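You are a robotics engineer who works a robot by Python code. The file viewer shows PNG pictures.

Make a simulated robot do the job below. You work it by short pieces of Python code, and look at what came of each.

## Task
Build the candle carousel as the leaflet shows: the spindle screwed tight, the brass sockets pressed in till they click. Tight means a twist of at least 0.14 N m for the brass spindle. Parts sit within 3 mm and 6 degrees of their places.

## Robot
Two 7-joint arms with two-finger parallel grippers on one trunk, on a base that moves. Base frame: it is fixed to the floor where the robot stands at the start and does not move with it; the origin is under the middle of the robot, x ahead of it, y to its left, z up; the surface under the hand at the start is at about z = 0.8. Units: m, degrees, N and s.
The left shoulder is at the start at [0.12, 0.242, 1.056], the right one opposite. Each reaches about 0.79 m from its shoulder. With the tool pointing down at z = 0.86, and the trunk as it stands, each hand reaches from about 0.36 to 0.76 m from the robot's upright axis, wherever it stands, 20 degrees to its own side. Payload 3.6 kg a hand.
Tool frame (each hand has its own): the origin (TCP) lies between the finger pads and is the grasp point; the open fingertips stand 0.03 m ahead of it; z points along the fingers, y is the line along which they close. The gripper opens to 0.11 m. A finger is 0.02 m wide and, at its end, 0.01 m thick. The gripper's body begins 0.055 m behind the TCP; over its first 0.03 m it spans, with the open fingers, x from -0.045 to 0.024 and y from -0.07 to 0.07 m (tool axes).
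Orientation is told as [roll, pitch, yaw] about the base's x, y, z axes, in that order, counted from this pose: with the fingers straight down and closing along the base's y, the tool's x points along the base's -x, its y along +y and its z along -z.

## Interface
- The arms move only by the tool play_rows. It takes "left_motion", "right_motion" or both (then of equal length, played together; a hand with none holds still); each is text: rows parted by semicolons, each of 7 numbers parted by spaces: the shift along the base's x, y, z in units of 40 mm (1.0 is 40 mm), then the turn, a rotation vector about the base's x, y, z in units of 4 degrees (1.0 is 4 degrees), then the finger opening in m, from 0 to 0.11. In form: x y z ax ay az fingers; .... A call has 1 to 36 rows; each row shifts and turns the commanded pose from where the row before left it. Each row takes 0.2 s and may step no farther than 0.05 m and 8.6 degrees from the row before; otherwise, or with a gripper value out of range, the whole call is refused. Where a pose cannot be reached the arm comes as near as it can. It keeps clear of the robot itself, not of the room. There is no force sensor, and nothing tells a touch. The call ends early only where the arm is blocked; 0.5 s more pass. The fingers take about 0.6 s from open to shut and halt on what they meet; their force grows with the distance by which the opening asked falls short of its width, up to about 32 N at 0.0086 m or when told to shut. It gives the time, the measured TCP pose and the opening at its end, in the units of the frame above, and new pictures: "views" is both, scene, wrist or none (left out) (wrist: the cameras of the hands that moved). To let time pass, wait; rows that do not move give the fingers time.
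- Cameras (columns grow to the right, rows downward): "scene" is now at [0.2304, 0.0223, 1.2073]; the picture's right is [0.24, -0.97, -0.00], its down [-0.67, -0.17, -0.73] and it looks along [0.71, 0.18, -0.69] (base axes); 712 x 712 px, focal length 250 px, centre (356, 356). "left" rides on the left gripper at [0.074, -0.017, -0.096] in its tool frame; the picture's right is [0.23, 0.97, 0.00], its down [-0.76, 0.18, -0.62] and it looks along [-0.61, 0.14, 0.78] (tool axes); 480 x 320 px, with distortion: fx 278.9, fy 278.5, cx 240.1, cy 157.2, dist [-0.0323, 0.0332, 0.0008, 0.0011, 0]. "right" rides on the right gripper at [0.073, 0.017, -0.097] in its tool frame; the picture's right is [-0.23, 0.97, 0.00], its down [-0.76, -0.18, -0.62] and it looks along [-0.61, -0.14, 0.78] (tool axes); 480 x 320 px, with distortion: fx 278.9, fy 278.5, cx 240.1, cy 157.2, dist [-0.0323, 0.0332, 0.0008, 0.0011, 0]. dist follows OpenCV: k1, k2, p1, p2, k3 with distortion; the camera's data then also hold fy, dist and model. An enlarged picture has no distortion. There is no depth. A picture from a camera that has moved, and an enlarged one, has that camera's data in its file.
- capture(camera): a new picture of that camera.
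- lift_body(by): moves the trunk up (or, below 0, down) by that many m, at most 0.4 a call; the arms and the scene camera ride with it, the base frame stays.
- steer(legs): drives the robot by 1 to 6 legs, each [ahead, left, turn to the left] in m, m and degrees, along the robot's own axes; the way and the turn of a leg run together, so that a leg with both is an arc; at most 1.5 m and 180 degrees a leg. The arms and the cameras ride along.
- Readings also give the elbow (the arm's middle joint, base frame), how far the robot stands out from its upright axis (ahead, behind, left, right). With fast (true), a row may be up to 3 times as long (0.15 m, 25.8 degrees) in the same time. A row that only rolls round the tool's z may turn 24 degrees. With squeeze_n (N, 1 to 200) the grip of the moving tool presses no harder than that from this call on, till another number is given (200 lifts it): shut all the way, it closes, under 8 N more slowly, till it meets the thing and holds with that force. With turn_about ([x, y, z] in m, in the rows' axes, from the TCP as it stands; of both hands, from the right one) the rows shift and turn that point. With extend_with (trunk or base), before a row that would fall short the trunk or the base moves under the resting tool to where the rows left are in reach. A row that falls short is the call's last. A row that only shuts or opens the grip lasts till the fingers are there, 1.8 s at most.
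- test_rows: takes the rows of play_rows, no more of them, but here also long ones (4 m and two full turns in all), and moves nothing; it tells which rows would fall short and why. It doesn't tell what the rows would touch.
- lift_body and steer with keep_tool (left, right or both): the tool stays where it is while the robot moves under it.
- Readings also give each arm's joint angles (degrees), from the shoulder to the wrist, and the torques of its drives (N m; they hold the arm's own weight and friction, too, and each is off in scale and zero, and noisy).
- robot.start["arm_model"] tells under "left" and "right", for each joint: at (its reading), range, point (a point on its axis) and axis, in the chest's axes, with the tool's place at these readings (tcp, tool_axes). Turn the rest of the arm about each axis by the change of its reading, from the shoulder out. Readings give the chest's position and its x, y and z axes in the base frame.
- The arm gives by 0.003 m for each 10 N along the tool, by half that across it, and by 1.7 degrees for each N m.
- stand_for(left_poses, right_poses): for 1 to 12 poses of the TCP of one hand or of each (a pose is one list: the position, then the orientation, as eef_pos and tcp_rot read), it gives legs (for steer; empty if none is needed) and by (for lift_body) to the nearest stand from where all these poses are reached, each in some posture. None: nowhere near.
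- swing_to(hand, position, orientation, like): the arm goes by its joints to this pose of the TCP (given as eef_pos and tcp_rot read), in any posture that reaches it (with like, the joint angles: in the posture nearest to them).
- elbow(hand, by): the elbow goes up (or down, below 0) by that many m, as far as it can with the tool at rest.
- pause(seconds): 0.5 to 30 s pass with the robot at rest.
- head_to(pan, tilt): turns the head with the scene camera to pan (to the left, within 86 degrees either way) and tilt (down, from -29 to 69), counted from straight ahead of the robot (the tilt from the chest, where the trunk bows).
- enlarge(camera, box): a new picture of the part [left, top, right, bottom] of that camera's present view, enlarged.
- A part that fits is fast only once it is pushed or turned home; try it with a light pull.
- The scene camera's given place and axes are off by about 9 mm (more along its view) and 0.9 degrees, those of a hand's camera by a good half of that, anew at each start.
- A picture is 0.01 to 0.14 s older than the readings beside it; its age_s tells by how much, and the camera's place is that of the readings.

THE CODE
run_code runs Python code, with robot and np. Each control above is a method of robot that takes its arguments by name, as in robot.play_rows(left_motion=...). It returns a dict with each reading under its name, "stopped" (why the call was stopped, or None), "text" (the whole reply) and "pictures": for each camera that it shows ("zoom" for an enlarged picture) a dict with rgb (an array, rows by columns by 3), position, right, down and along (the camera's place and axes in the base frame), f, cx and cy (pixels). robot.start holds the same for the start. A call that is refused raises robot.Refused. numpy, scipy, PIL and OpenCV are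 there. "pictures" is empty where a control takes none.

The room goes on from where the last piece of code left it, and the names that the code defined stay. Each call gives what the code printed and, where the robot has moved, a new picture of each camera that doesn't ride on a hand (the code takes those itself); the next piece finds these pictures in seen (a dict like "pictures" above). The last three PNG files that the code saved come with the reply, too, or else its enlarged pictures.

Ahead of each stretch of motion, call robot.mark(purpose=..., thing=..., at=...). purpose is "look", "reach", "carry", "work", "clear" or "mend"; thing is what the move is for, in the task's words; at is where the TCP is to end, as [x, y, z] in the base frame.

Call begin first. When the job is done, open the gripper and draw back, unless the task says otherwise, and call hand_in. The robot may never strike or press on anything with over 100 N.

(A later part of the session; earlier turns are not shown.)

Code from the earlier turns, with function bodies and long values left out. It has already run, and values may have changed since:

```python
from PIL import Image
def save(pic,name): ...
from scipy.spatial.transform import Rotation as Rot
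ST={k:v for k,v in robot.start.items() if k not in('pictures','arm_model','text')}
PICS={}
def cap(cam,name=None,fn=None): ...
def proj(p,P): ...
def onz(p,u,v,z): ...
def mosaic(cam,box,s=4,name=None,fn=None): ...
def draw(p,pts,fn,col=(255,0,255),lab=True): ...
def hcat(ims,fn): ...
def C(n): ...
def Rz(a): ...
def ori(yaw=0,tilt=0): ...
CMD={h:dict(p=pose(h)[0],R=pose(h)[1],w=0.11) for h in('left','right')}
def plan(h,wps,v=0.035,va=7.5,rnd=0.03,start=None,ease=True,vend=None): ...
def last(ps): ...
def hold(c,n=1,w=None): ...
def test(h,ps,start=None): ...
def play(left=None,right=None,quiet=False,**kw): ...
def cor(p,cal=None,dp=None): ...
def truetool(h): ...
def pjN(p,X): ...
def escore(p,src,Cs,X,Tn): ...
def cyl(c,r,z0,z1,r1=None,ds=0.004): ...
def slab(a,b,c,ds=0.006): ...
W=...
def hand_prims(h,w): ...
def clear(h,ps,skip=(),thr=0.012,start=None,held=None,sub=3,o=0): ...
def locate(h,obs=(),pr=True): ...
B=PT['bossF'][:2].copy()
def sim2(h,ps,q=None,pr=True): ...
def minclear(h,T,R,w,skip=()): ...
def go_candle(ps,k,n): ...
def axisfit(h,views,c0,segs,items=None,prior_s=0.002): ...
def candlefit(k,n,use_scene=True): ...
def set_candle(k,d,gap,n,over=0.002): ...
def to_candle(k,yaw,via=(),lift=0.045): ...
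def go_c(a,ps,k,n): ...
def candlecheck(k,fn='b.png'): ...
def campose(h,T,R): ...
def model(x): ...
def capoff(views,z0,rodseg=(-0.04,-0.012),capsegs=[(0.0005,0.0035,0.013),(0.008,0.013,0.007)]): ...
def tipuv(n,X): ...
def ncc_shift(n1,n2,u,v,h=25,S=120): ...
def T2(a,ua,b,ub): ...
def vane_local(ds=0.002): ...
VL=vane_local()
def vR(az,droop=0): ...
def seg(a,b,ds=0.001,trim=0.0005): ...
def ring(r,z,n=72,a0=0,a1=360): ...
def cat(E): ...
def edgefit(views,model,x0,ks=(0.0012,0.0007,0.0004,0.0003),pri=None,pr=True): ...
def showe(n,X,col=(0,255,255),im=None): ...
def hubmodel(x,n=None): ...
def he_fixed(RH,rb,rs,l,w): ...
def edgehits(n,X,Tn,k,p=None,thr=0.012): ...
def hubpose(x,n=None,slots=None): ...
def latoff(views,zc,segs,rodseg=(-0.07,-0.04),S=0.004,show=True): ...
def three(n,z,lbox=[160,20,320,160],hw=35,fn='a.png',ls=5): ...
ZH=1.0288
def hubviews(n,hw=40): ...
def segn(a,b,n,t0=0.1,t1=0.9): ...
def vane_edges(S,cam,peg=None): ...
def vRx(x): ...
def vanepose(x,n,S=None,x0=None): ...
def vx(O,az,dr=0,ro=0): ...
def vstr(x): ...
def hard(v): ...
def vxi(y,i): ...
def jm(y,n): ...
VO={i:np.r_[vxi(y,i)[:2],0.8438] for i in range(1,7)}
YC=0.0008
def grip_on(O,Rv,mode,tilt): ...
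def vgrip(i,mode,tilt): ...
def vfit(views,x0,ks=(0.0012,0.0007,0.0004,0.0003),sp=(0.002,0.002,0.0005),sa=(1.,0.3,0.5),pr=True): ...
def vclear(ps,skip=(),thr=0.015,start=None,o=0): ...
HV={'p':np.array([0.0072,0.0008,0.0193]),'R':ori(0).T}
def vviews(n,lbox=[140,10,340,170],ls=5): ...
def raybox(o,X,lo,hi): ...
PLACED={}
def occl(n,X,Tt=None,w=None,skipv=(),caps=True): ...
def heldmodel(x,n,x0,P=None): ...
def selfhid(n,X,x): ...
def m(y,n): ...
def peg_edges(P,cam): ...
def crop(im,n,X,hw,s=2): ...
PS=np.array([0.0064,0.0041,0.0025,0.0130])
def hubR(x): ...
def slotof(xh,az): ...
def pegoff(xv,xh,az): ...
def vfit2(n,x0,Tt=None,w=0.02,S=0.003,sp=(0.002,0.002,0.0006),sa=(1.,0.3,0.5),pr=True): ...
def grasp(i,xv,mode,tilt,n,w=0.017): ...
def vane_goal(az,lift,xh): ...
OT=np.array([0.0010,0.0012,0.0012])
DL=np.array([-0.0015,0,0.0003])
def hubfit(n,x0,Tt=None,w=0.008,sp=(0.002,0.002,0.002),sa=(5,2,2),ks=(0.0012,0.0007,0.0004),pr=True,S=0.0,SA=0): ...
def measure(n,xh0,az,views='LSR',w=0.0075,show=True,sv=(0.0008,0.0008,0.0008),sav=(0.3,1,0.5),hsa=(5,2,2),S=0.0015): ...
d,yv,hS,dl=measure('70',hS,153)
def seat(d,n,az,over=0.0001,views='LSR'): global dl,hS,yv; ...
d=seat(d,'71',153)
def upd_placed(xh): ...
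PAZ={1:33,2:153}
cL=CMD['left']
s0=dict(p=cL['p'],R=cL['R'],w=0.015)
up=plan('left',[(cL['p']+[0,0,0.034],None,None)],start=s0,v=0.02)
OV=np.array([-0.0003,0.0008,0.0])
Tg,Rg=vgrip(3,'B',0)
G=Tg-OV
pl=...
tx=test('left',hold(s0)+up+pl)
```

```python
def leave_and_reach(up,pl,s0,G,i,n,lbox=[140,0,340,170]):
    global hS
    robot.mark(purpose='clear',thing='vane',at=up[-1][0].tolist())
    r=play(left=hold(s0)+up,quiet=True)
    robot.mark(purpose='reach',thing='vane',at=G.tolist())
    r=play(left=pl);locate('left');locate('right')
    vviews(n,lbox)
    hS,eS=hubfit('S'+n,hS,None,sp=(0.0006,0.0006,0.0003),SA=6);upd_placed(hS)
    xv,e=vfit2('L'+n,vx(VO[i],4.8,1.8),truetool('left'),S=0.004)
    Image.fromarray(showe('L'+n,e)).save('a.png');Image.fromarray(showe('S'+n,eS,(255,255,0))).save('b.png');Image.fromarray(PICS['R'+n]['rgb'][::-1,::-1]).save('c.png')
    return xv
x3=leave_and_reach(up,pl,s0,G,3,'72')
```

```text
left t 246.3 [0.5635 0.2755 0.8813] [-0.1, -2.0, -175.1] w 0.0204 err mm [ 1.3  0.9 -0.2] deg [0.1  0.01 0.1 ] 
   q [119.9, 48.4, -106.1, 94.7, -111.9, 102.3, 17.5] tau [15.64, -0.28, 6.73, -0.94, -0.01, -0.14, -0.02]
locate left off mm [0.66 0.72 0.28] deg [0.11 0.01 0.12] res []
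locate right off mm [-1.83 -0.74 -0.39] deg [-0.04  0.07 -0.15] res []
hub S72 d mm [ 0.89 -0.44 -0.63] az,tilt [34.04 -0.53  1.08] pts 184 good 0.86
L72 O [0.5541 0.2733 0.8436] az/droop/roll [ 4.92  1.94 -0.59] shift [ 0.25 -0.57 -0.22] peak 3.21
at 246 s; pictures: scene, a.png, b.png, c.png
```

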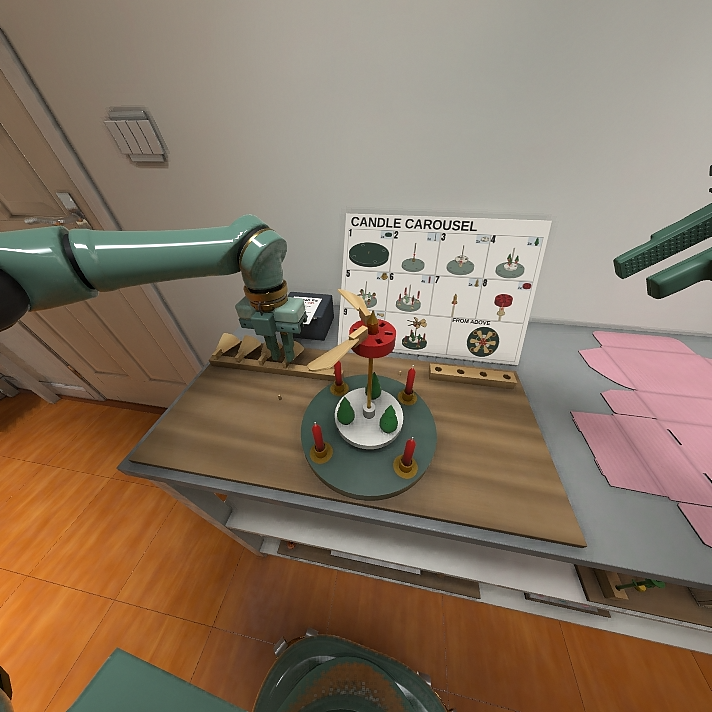

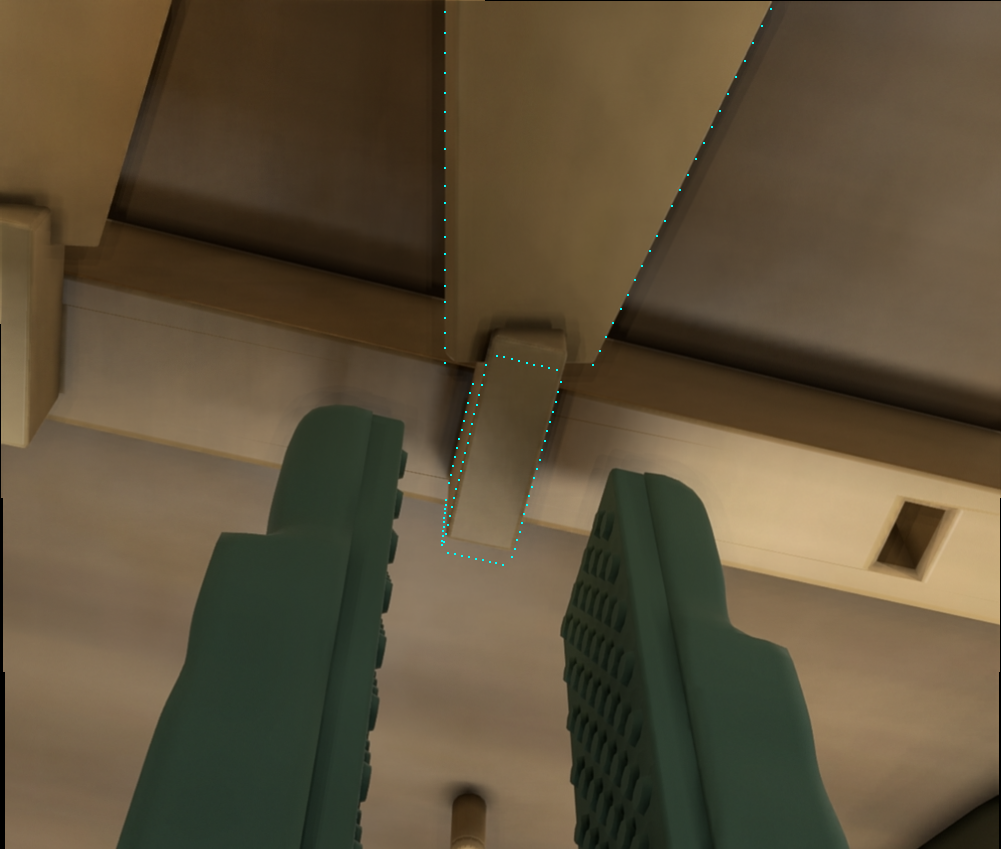

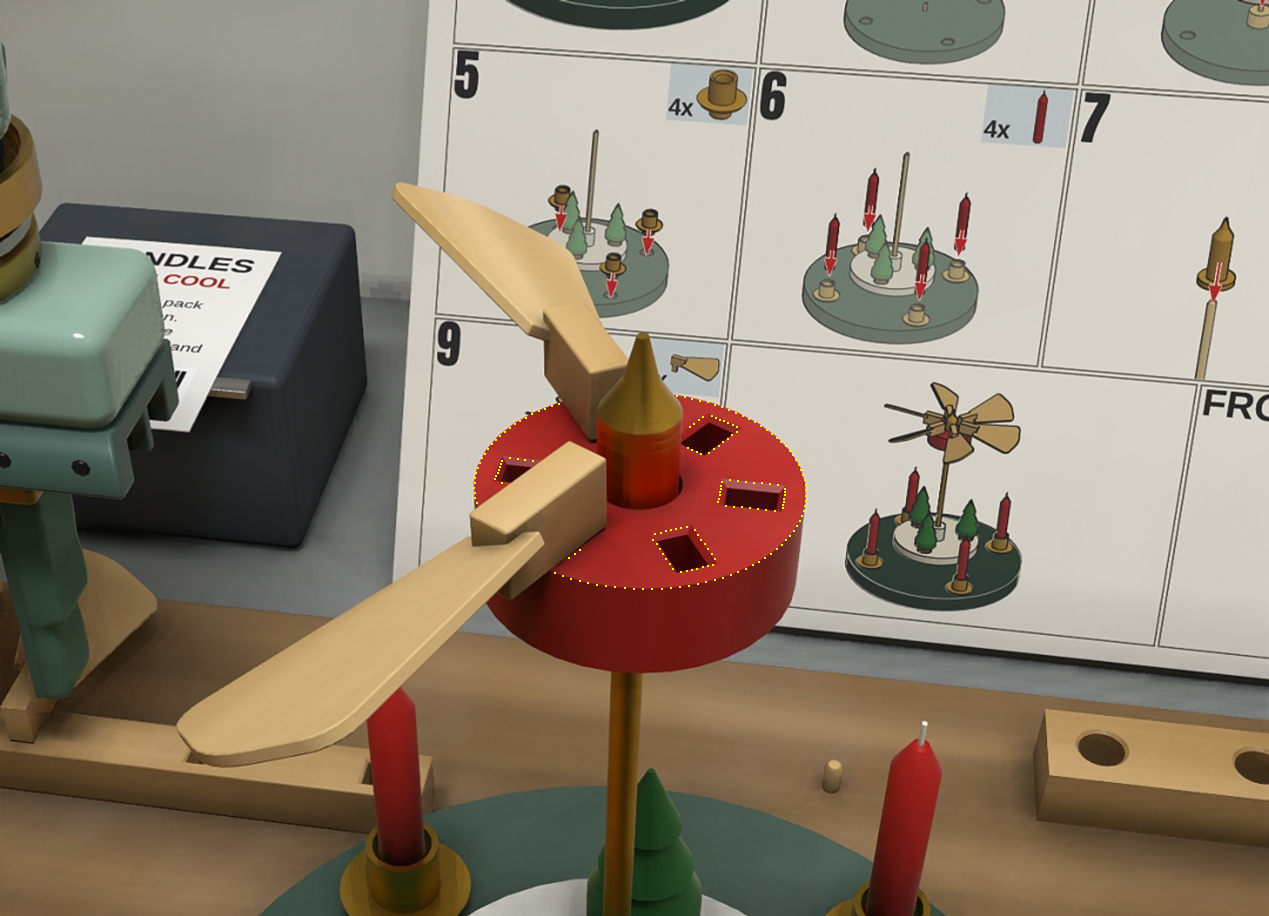

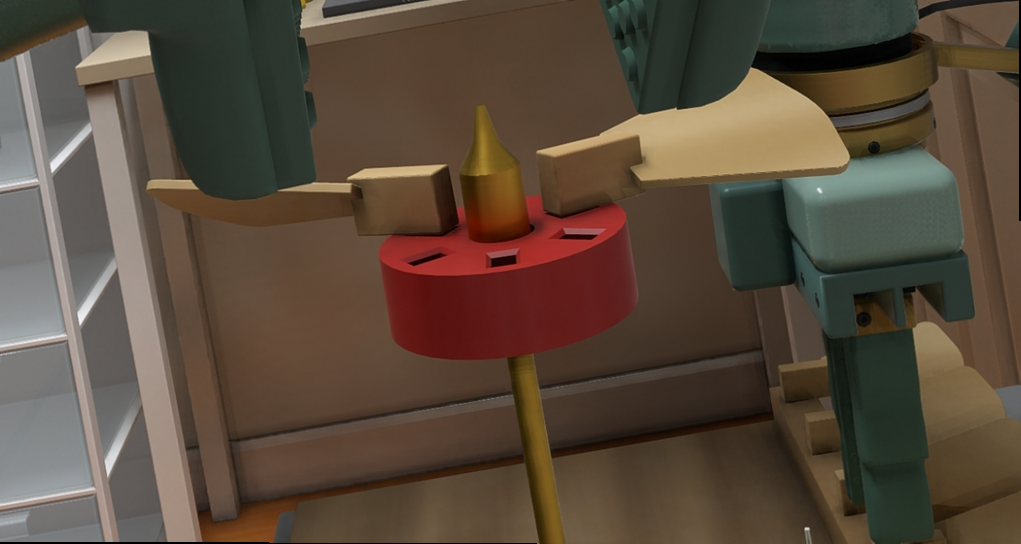

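```python
def vane_edges(S,cam,peg=None):
    L,Wd,Hh,xb,hw,sl,pt,zc=S;w=Wd/2;pt=pt/0.02;sl=sl*100;E=[]
    inner=cam[0]<0;side={1:cam[1]>0.004,-1:cam[1]<-0.004}
    E+=[segn([0,-w,0],[0,w,0],22),segn([L,-w,0],[L,w,0],12)]
    for s in(1,-1):
        E.append(segn([0,s*w,0],[L,s*w,0],20,0.05,0.95))
        if inner or side[s]: E.append(segn([0,s*w,0],[0,s*w,-Hh],11))
        if side[s]: E.append(segn([0,s*w,-Hh],[0.016,s*w,-Hh],12))
        u=np.array([0,s*np.cos(pt),np.sin(pt)*s]);c=lambda x:np.array([x,0,zc])+u*(hw+(x-xb)*sl)
        E.append(segn(c(xb),c(0.068),22,0.04,1))
        E.append(segn(np.array([xb,0,zc])+u*0.005,c(xb),9))
    if inner: E.append(segn([0,-w,-Hh],[0,w,-Hh],12))
    return cat(E)
Tt=truetool('left')
x3,e=vfit2('L72',vx(VO[3]+[0.002,-0.0005,0],4.8,1.8),Tt,S=0.0025);Image.fromarray(showe('L72',e)).save('a.png')
print(onz(C('L72'),481,543,0.8438),VO[3])
u,v=proj(cor(cap('scene')),VO[3]);mosaic('scene',[u-25,v-32,u+25,v+18],14,'S72b','b.png')
```

```text
L72 O [0.5563 0.2732 0.8437] az/droop/roll [4.25 2.15 1.01] shift [ 0.46 -0.21 -0.12] peak 2.17
[0.5562 0.2733 0.8438] [0.5538 0.2739 0.8438]
at 246 s; pictures: a.png, b.png
```

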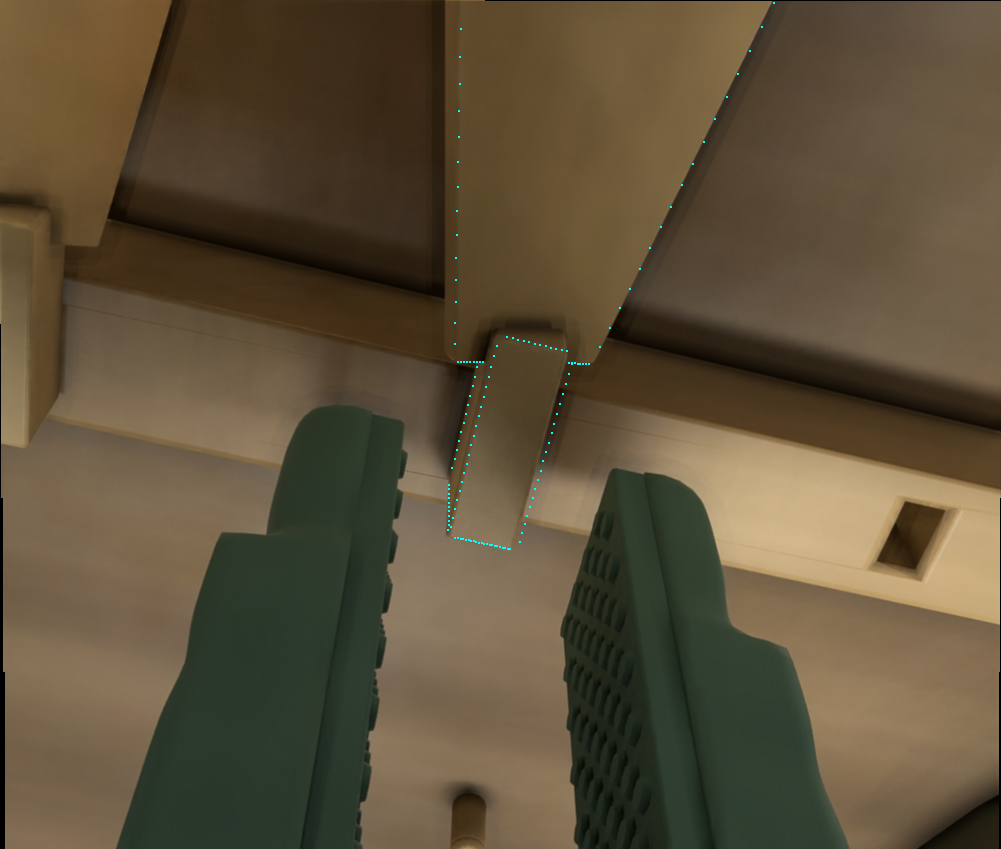

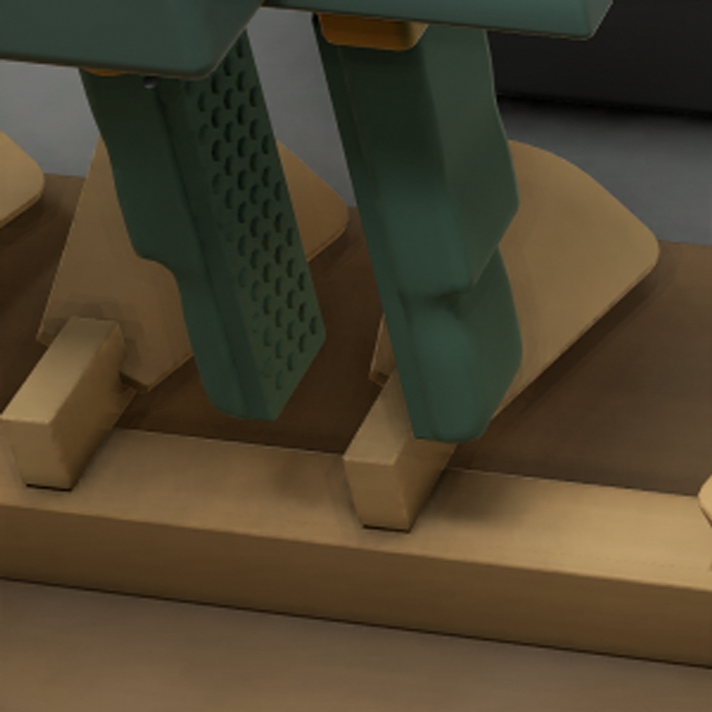

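```python
T,R=Tt;w=ST['left_width']
xs3,e=vfit2('S72b',vx(VO[3],4.8,1.8),None,S=0.001,sp=(0.001,0.001,0.0002));dl3=x3[:3]-xs3[:3];print(dl3*1000)
pts={}
for s in(1,-1):
    for a in(1,-1):
        pts[f'{s}{a}']=T-dl3+R@[a*0.01,s*w/2+YC,0.03]
im=draw(C('S72b'),pts,'a.png')
pts={f'{s}{a}':T+R@[a*0.01,s*w/2+YC,0.03] for s in(1,-1) for a in(1,-1)}
im2=draw(C('L72'),pts,'a.png');hcat([im,im2],'a.png')
```

```text
S72b O [0.5538 0.2741 0.8438] az/droop/roll [4.85 1.96 0.25] shift [-0.03  0.24 -0.04] peak 1.34
[ 2.4906 -0.9497 -0.0796]
[(712, 712, 3), (849, 1001, 3)]
at 246 s; pictures: a.png
```

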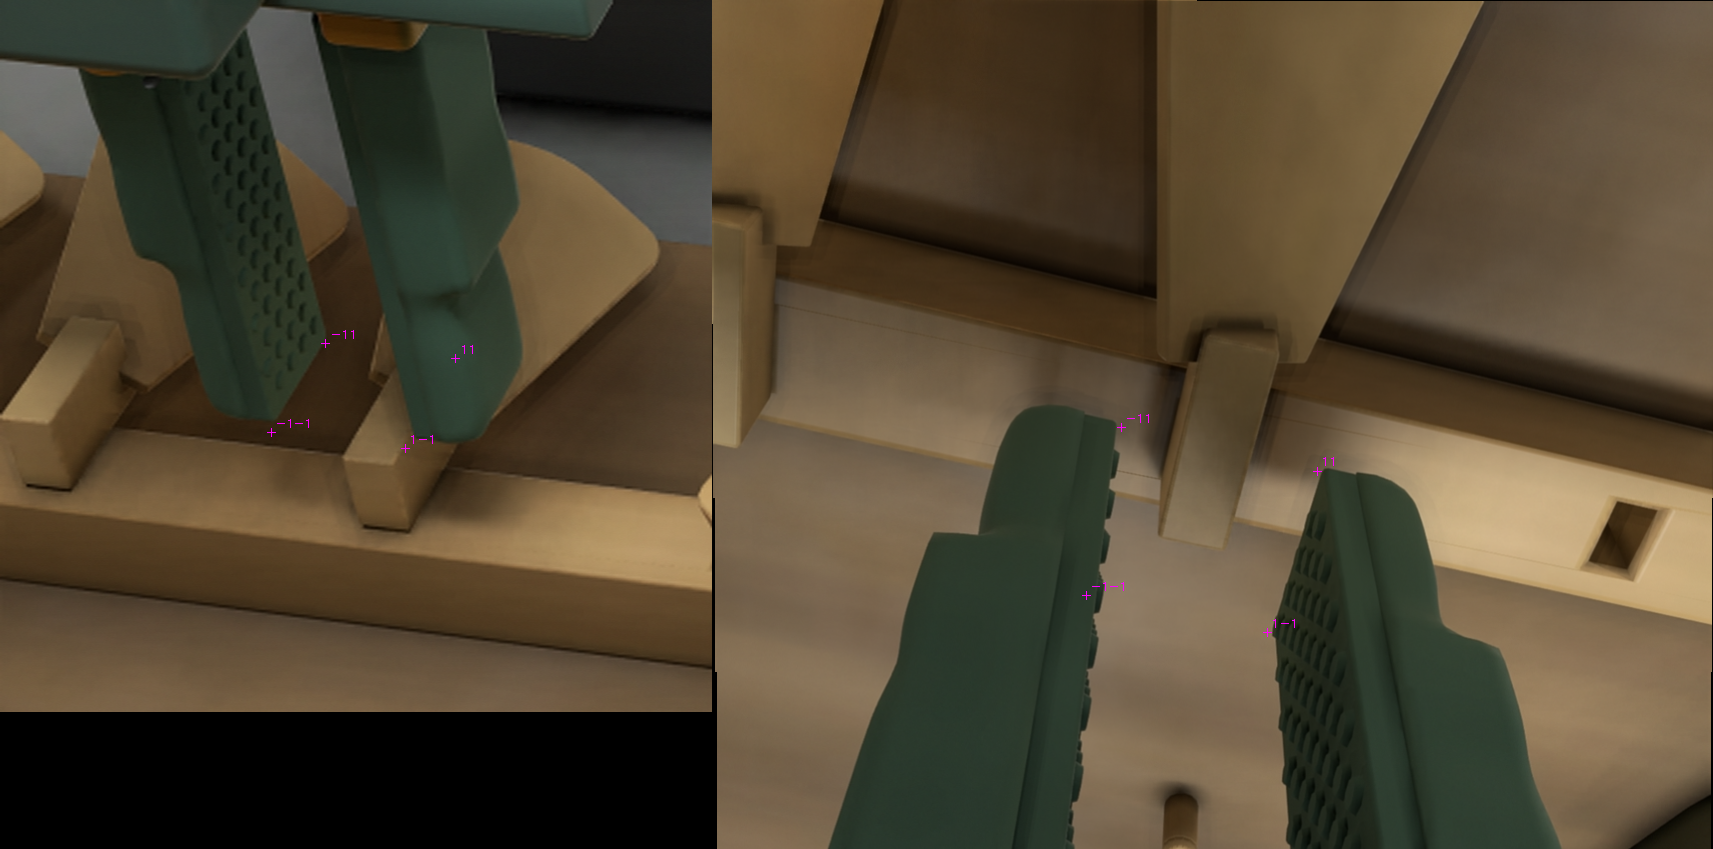

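```python
grasp(3,x3,'B',0,'73');HV['p'][1]=0.0008
def bias(R): return R@np.array([-0.0014,0,0])
OT=np.array([0.0008,0.0012,0.0008])
p0=CMD['left']['p'];H,Rh=vane_goal(274,0.019,hS);H=H-OT-bias(Rh)
ps=plan('left',[(p0+[0,0,0.020],None,None)],v=0.009)[:-1]
ps=ps+plan('left',[(p0+[0,0.0,0.07],None,None),(np.r_[0.55,0.25,1.06],ori(165),None),(np.r_[0.51,0.16,1.135],ori(125),None),(H+[0.003,0.0,0.05],Rh,None),(H,None,None)],start=last(ps),v=0.03,va=8,rnd=0.03)
clear('left',ps,held=(0.008,[]),thr=0.025);vclear(ps,o=OT*0.5,thr=0.025);sim2('left',ps);tx=test('left',ps);print(tx)
```

```text
move [  1.4328  -0.6301 -18.3655] [-0.0931 -0.2043 -0.1217]
left t 248.9 [0.5649 0.2752 0.8637] [-0.3, -2.1, -175.1] w 0.0072 err mm [1.3 1.3 0.5] deg [0.27 0.32 0.09] 
   q [117.5, 48.0, -106.1, 94.3, -112.5, 100.1, 18.6] tau [16.36, -0.88, 7.5, -1.2, -0.34, -0.56, -0.09]
locate left off mm [ 1.38  0.97 -0.31] deg [0.24 0.31 0.08] res []
L73 O [0.5575 0.273  0.8444] az/droop/roll [4.76 2.01 0.91] shift [ 1.24 -0.15  0.7 ] peak 2.19
root origin in tool [-6.9692  1.315  18.7349] planned [-7.5  0.8 20. ]
clearance left 22 rows: {'board-tip': (np.float64(23.4), 0), 'rack-tip': (np.float64(6.2), 0), 'cap-tip': (np.float64(8.6), 21), 'p1-tip': (np.float64(16.6), 21), 'p2-tip': (np.float64(16.4), 21), 'rod-tip': (np.float64(20.3), 21), 'cap-fing': (np.float64(21.3), 21), 'hub-tip': (np.float64(20.4), 21)}
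held clearance {'rack': (0.1, 1), 'cap': (10.1, 21), 'rod': (14.4, 21), 'hub': (3.1, 21), 'p1': (20.5, 21), 'p2': (19.8, 21)}
pred q [141.  20. -95.  94. -96. 117. -50.] min margin 21 elbow [0.37 0.32 1.23] arm clearance {}
every row is in reach
at 249 s; pictures: scene, a.png
```

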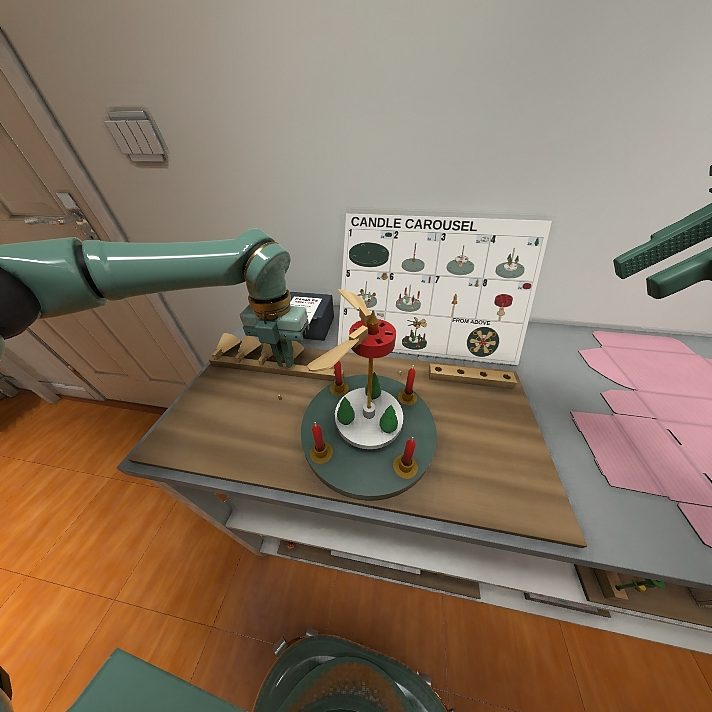

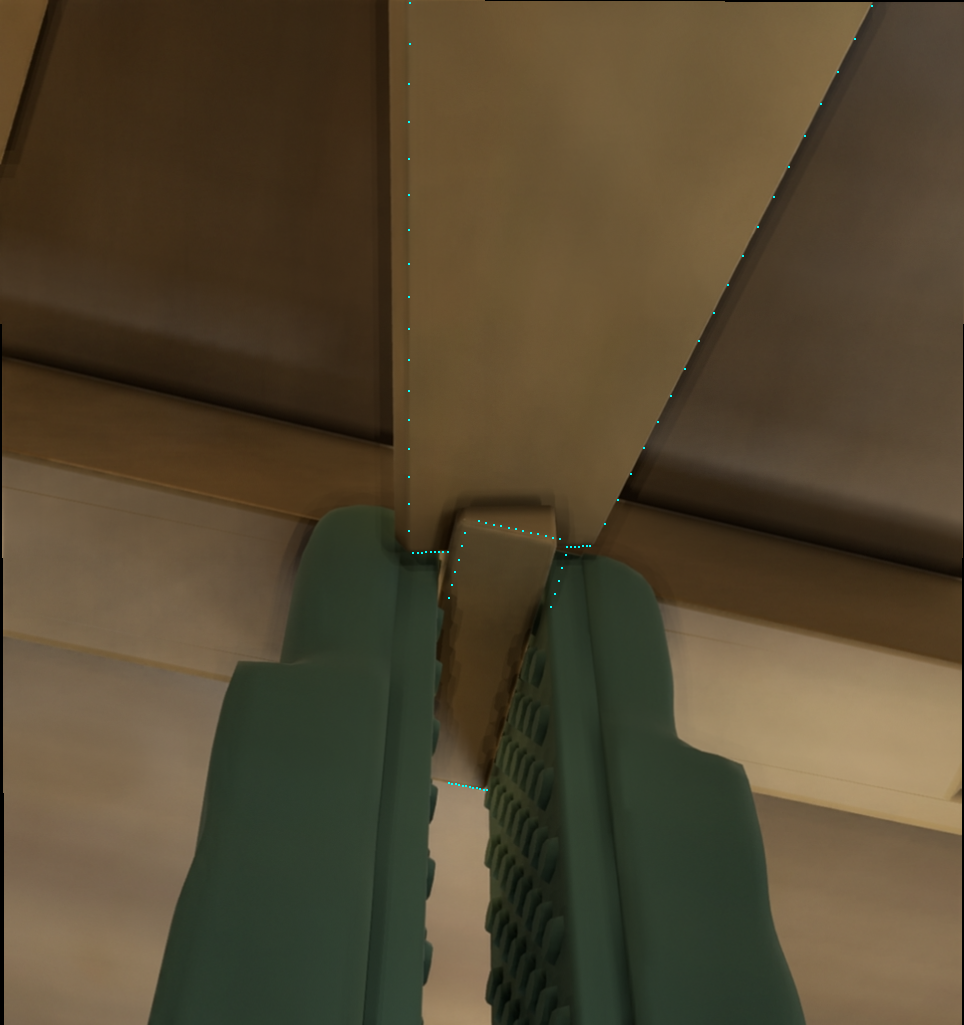

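```python
ps=[(p+([0,-0.0006,0] if i<4 else 0),R_,w_) for i,(p,R_,w_) in enumerate(ps)]
robot.mark(purpose='carry',thing='vane',at=H.tolist())
r=play(left=ps);locate('left');locate('right');vviews('74',[140,0,340,170])
d,yv,hS,dl=measure('74',hS,274)
save(PICS['S74'],'b.png');save(PICS['L74'],'c.png')
```

```text
left t 253.7 [0.4701 0.0518 1.0789] [0.5, 0.0, 94.4] w 0.0072 err mm [ 1.3  0.9 -0.3] deg [-0.04  0.5   0.36] 
   q [142.4, 19.6, -95.4, 93.9, -94.5, 116.4, -50.6] tau [13.67, 2.16, 5.59, -3.49, 0.0, -0.13, -0.09]
locate left off mm [ 1.32 -0.15 -0.07] deg [-0.03  0.42  0.31] res []
locate right off mm [-1.78 -0.84 -0.48] deg [-0.03  0.07 -0.16] res []
hub S74 d mm [ 1.04 -0.35 -0.87] az,tilt [33.86 -0.58  1.13] pts 161 good 0.81
hub L74 d mm [-0.25 -2.06 -0.81] az,tilt [33.86 -0.58  1.22] pts 101 good 0.66
hub R74 d mm [ 0.67  0.12 -1.17] az,tilt [33.87 -0.73  0.84] pts 167 good 0.62
vane O [0.4694 0.0597 1.0596] az/droop/roll [-85.58  -0.11  -0.69] shift from prior mm [-0.49  0.36 -0.67] pts {'L74': 96, 'S74': 110, 'R74': 157} dl [-1.29 -1.71  0.07]
peg end - slot mm: base [ 0.88 -0.85  4.64] slot frame [0.95 0.73 4.65] turn (slot frame) deg [0.48 0.38 0.57]
[(640, 640, 3), (640, 640, 3), (660, 660, 3)]
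at 254 s; pictures: scene, a.png, b.png, c.png
```

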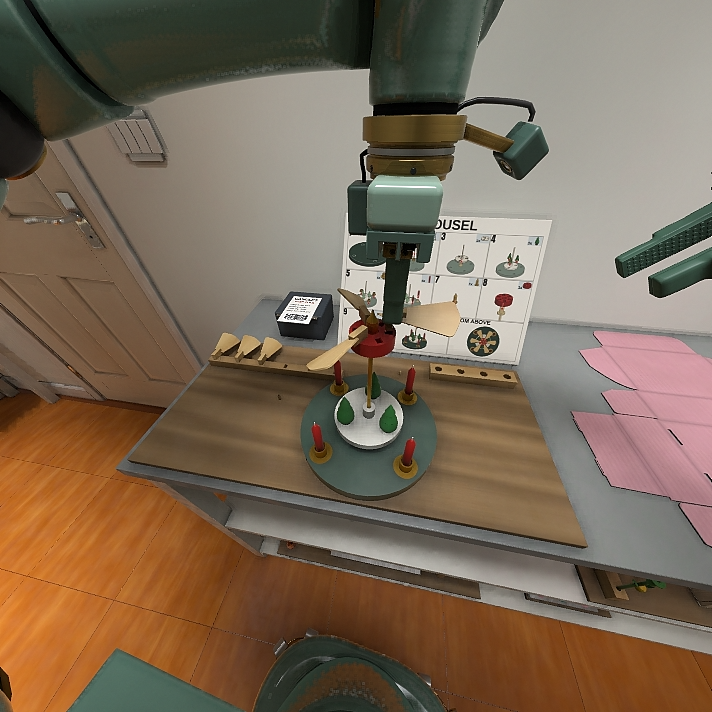

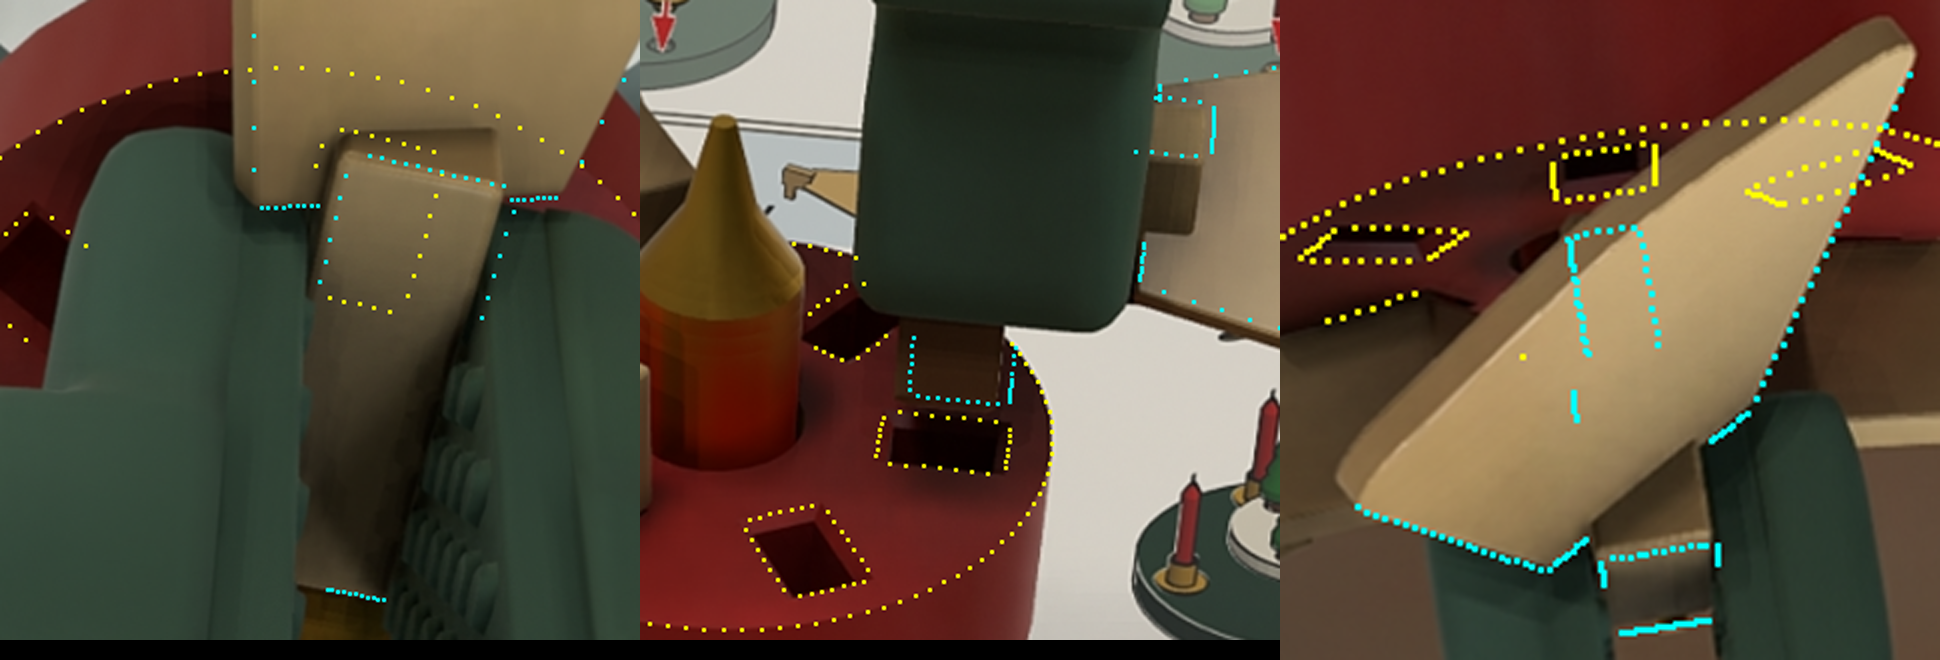

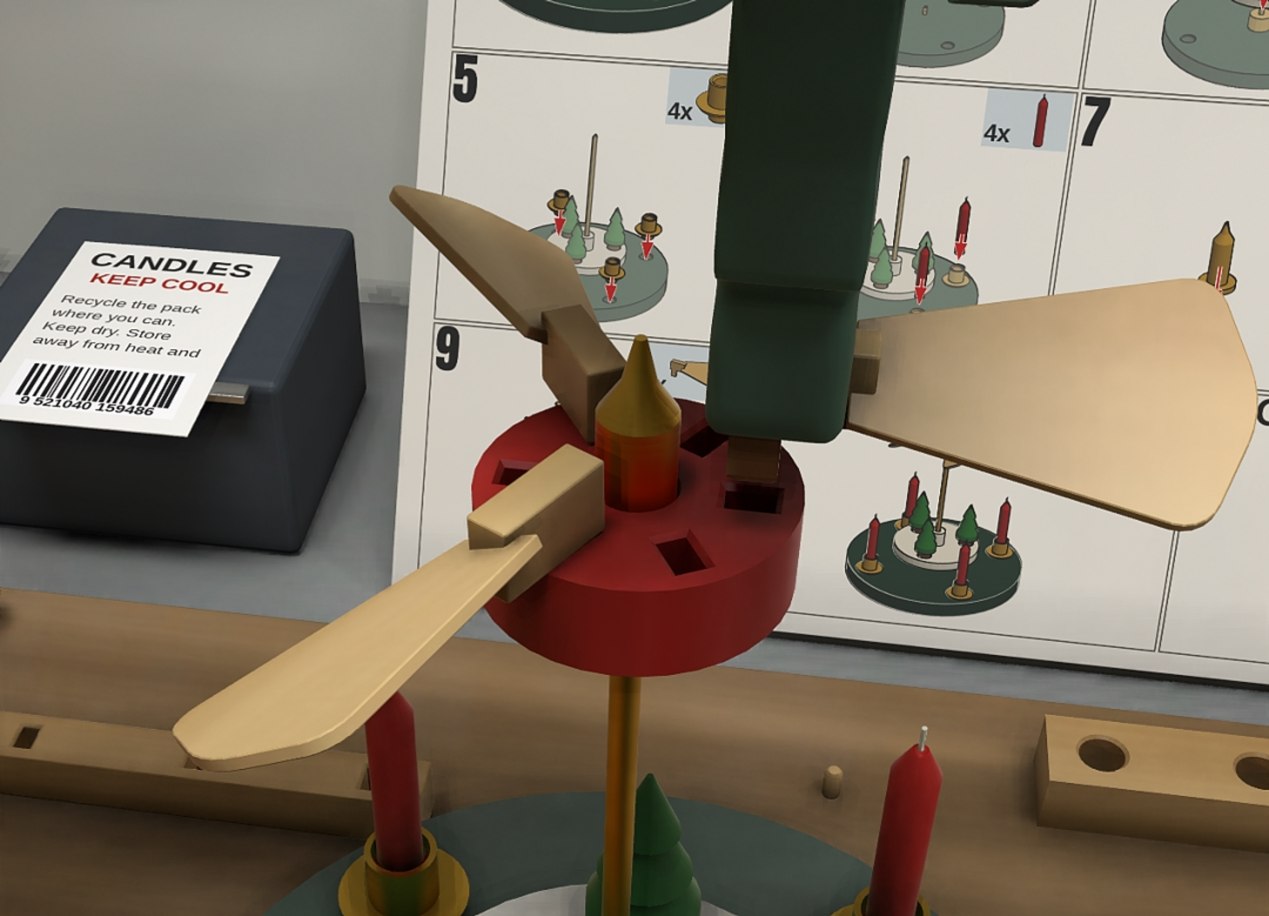

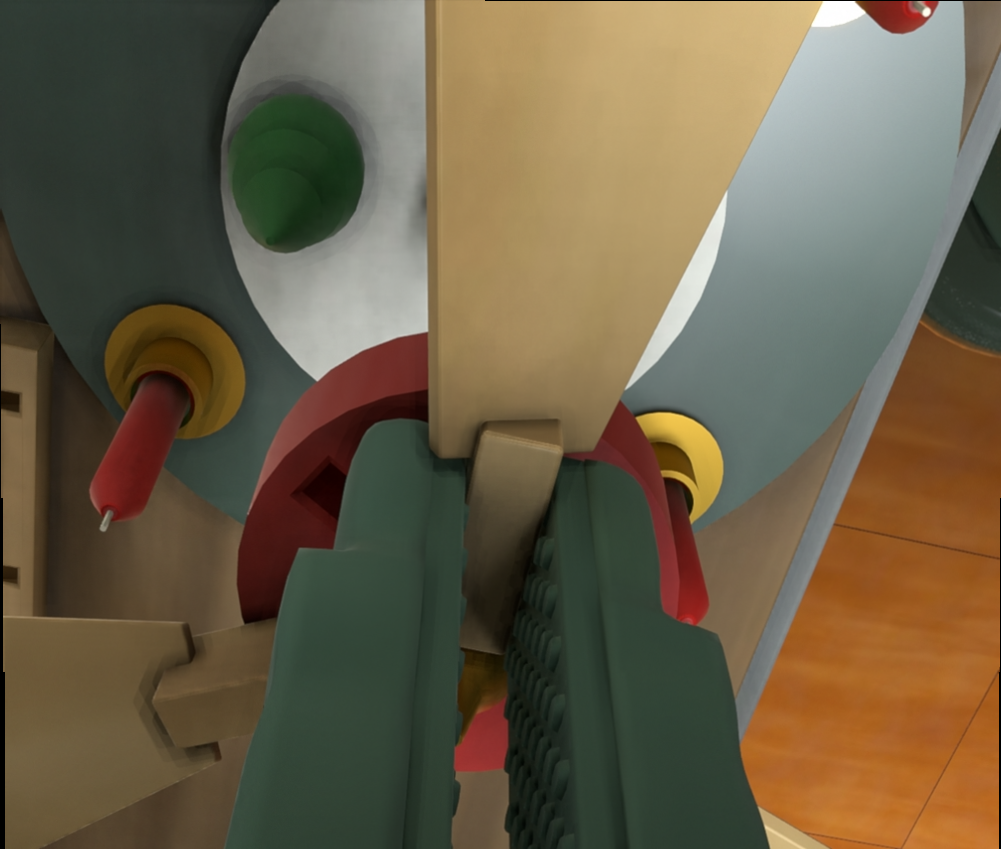

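```python
yv[:3]+=[0.00035,0.001,0];d=pegoff(yv,hS,274)
def vviews(n,lbox=[140,0,340,170],ls=5):
    mosaic('left',lbox,ls,'L'+n)
    u,v=proj(cor(cap('scene')),np.r_[B[:2],1.04]);mosaic('scene',[u-90,v-60,u+90,v+70],7,'S'+n)
    u,v=proj(cor(cap('right')),np.r_[B[:2],1.02]);mosaic('right',[u-85,v-45,u+85,v+45],6,'R'+n)
d=seat(d,'75',274,over=0.0002)
save(PICS['S75'],'b.png');Image.fromarray(PICS['R75']['rgb'][::-1,::-1]).save('c.png')
```

```text
peg end - slot mm: base [1.23 0.15 4.64] slot frame [-0.02  1.14  4.66] turn (slot frame) deg [0.48 0.38 0.57]
left t 255.4 [0.469  0.0513 1.0628] [0.5, -0.1, 94.4] w 0.0072 err mm [1.4 0.6 1.5] deg [0.06 0.51 0.36] 
   q [140.5, 20.2, -95.4, 96.4, -95.2, 114.3, -47.9] tau [14.17, 1.19, 5.51, -3.35, 0.04, -0.17, -0.05]
locate left off mm [1.4  0.04 1.28] deg [0.11 0.42 0.35] res []
locate right off mm [-1.78 -0.84 -0.47] deg [-0.03  0.07 -0.15] res []
hub S75 d mm [ 0.79  0.19 -0.73] az,tilt [34.61  0.4   0.45] pts 109 good 0.83
hub L75 d mm [-0.26 -1.45 -0.74] az,tilt [35.08  0.57  0.12] pts 59 good 0.68
hub R75 d mm [ 0.52  0.72 -1.13] az,tilt [34.47  0.41  0.21] pts 129 good 0.6
vane O [0.4677 0.06   1.0422] az/droop/roll [-85.28  -0.59  -0.59] shift from prior mm [-0.66 -0.68 -1.08] pts {'L75': 92, 'S75': 72, 'R75': 112} dl [-1.06 -1.64 -0.02]
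peg end - slot mm: base [ -0.72  -1.3  -12.61] slot frame [  1.33  -0.73 -12.6 ] turn (slot frame) deg [-0.17 -1.03  0.11]
[(640, 640, 3), (640, 640, 3), (660, 660, 3)]
at 255 s; pictures: scene, a.png, b.png, c.png
```

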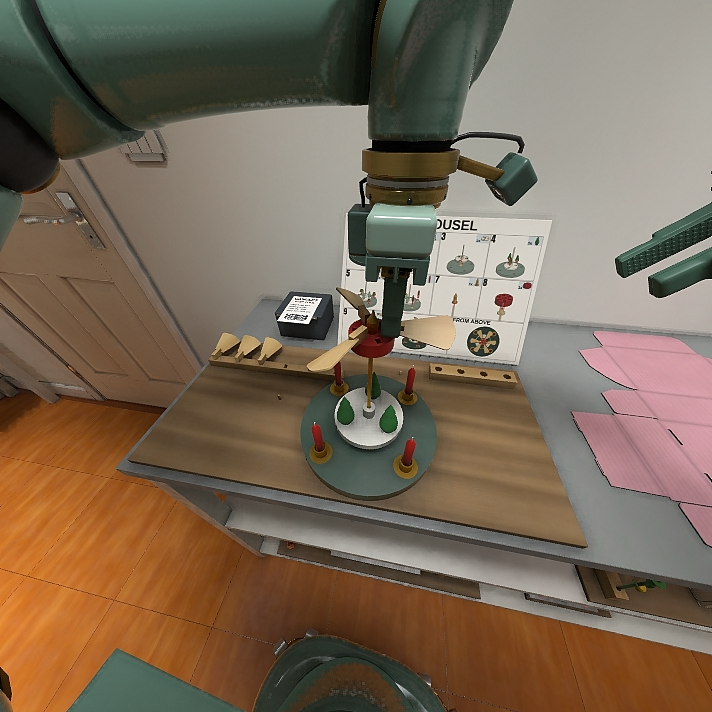

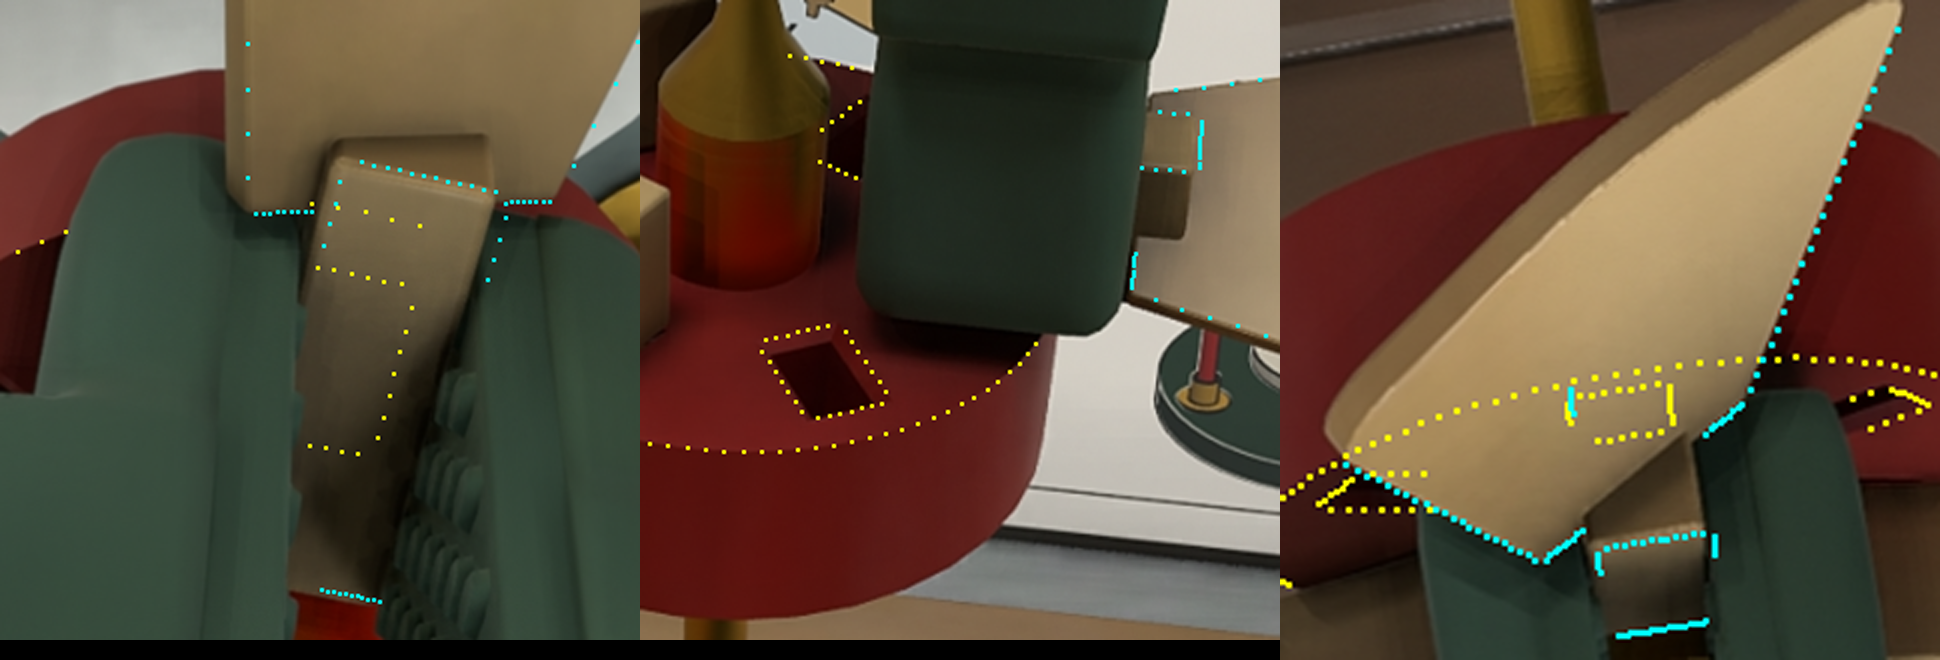

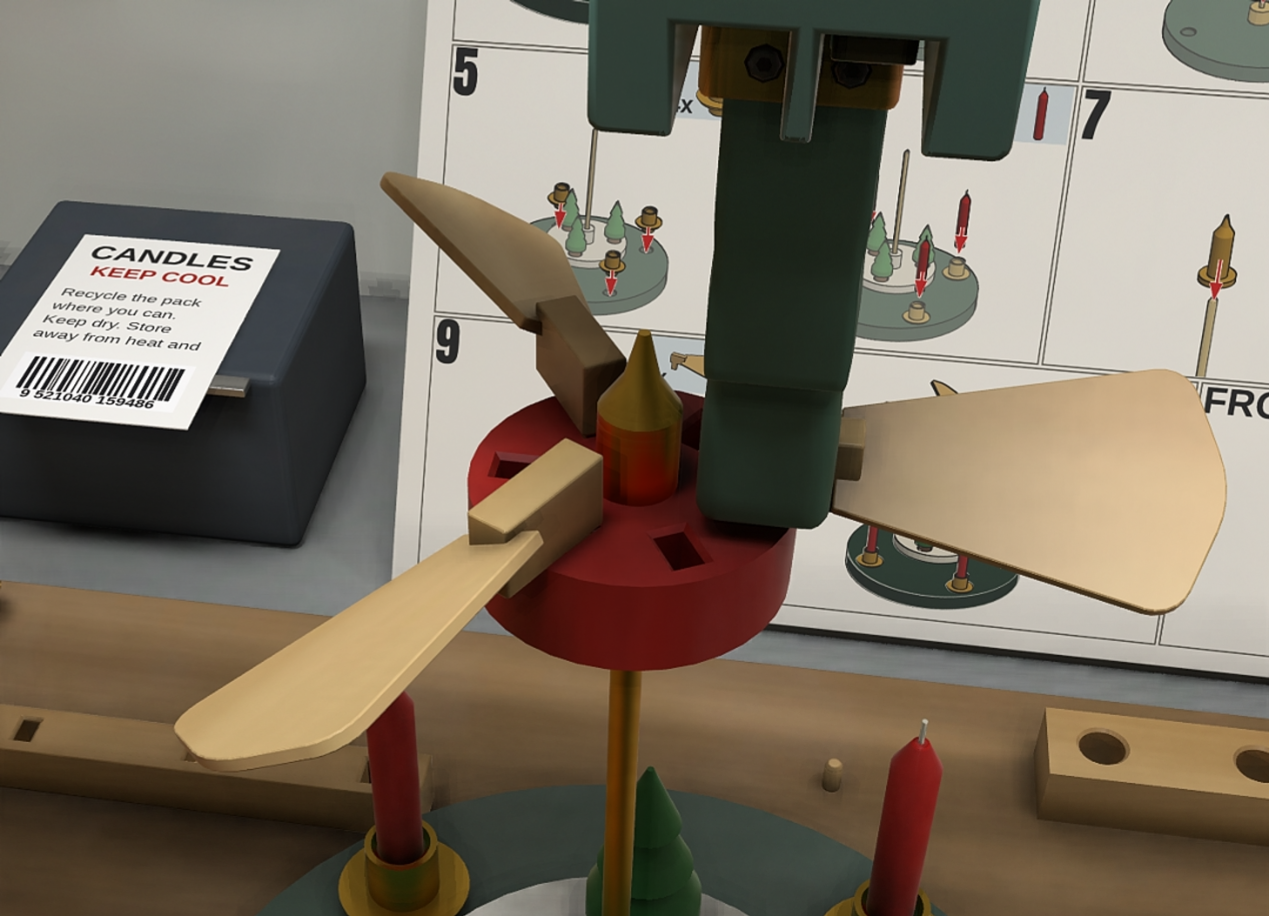

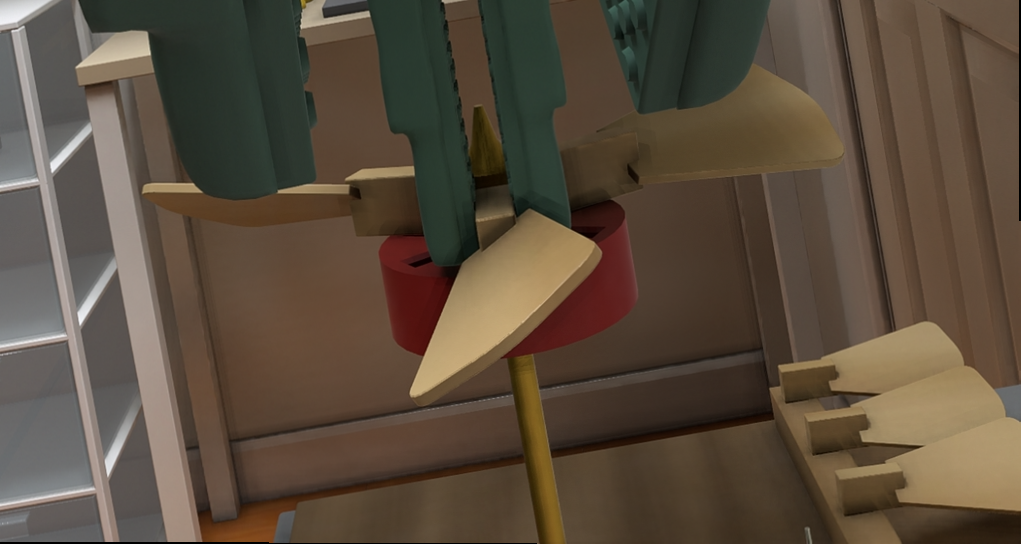

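```python
PAZ[3]=274;PLACED[3]=yv.copy();upd_placed(hS)
def vane_local(ds=0.001):
    P=[slab([0,-0.004,0],[0.0236,-0.004,0],[0,0.004,0],ds)]
    for s in(1,-1): P.append(slab([0,s*0.004,0],[0.0236,s*0.004,0],[0,s*0.004,-0.014],ds))
    P.append(slab([0,-0.004,0],[0,0.004,0],[0,-0.004,-0.014],ds));BL=[]
    for x in np.r_[np.linspace(0.0193,0.035,14),np.linspace(0.037,0.079,18)]:
        hw=0.0092+(x-0.0195)*0.24
        t=np.linspace(-hw,hw,int(2*hw/0.0015)+2);BL.append(np.c_[x+0*t,t*np.cos(np.radians(29.5)),-0.0050+t*np.sin(np.radians(29.5))])
    return np.vstack(P+BL),np.vstack(BL)
VL,BLD=vane_local();upd_placed(hS)
def boxd(X,T,R,w):
    Y=(X-T)@R;best=1
    for nm,a,b in hand_prims('left',w)[0]:
        q=np.maximum(np.array(a)-Y,Y-np.array(b));best=min(best,(np.linalg.norm(np.maximum(q,0),axis=1)+np.minimum(q.max(1),0)).min())
    return best
NB=np.vstack([(VL+[0.0126,0,0])@Rz(s*60).T for s in(1,-1)])-[0.0126,0,0]
CP=cyl([-0.0126,0],0.007,-0.014,-0.002,ds=0.001);CP=np.vstack([CP,cyl([-0.0126,0],0.007,-0.002,0.0135,0.001,ds=0.001)])
YC0=YC;YC=0
for tilt in(20,25,30,35,40):
    for HC in(0.006,0.007,0.008):
        best=[]
        for X0C in np.arange(0.016,0.026,0.0005):
            T,R=grip_on(np.zeros(3),np.eye(3),'B',tilt)
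            best.append((min(boxd(NB,T,R,0.012),boxd(BLD[abs(BLD[:,1])>0.0042],T,R,0.0082)),X0C,boxd(NB,T,R,0.012),boxd(NB,T,R,0.008),boxd(CP,T,R,0.008)))
        print(tilt,HC,np.round(np.array(max(best))*1000,1))
YC=YC0
```

```text
20 0.006 [ 0.1 16.5  0.1  0.8  7.7]
20 0.007 [-0.6 16.  -0.6  0.3  6.9]
20 0.008 [-1.5 16.  -0.8 -0.   6.5]
25 0.006 [ 0.8 18.5  1.   1.9  7.4]
25 0.007 [ 0.1 18.   0.2  1.1  6.6]
25 0.008 [-0.5 17.5 -0.3  0.4  5.8]
30 0.006 [ 1.4 20.   1.6  2.4  6.6]
30 0.007 [ 0.8 19.5  0.8  1.6  5.8]
30 0.008 [ 0.1 19.   0.1  0.8  5. ]
35 0.006 [ 1.7 21.   1.7  2.5  5.3]
35 0.007 [ 1.2 21.   1.2  2.   4.9]
35 0.008 [ 0.3 21.   0.7  1.5  4.4]
40 0.006 [ 2.  22.5  2.   2.9  4.3]
40 0.007 [ 1.3 22.5  1.5  2.3  3.9]
40 0.008 [ 0.5 22.5  0.9  1.7  3.6]
at 255 s; pictures: none, as the robot has not moved
```

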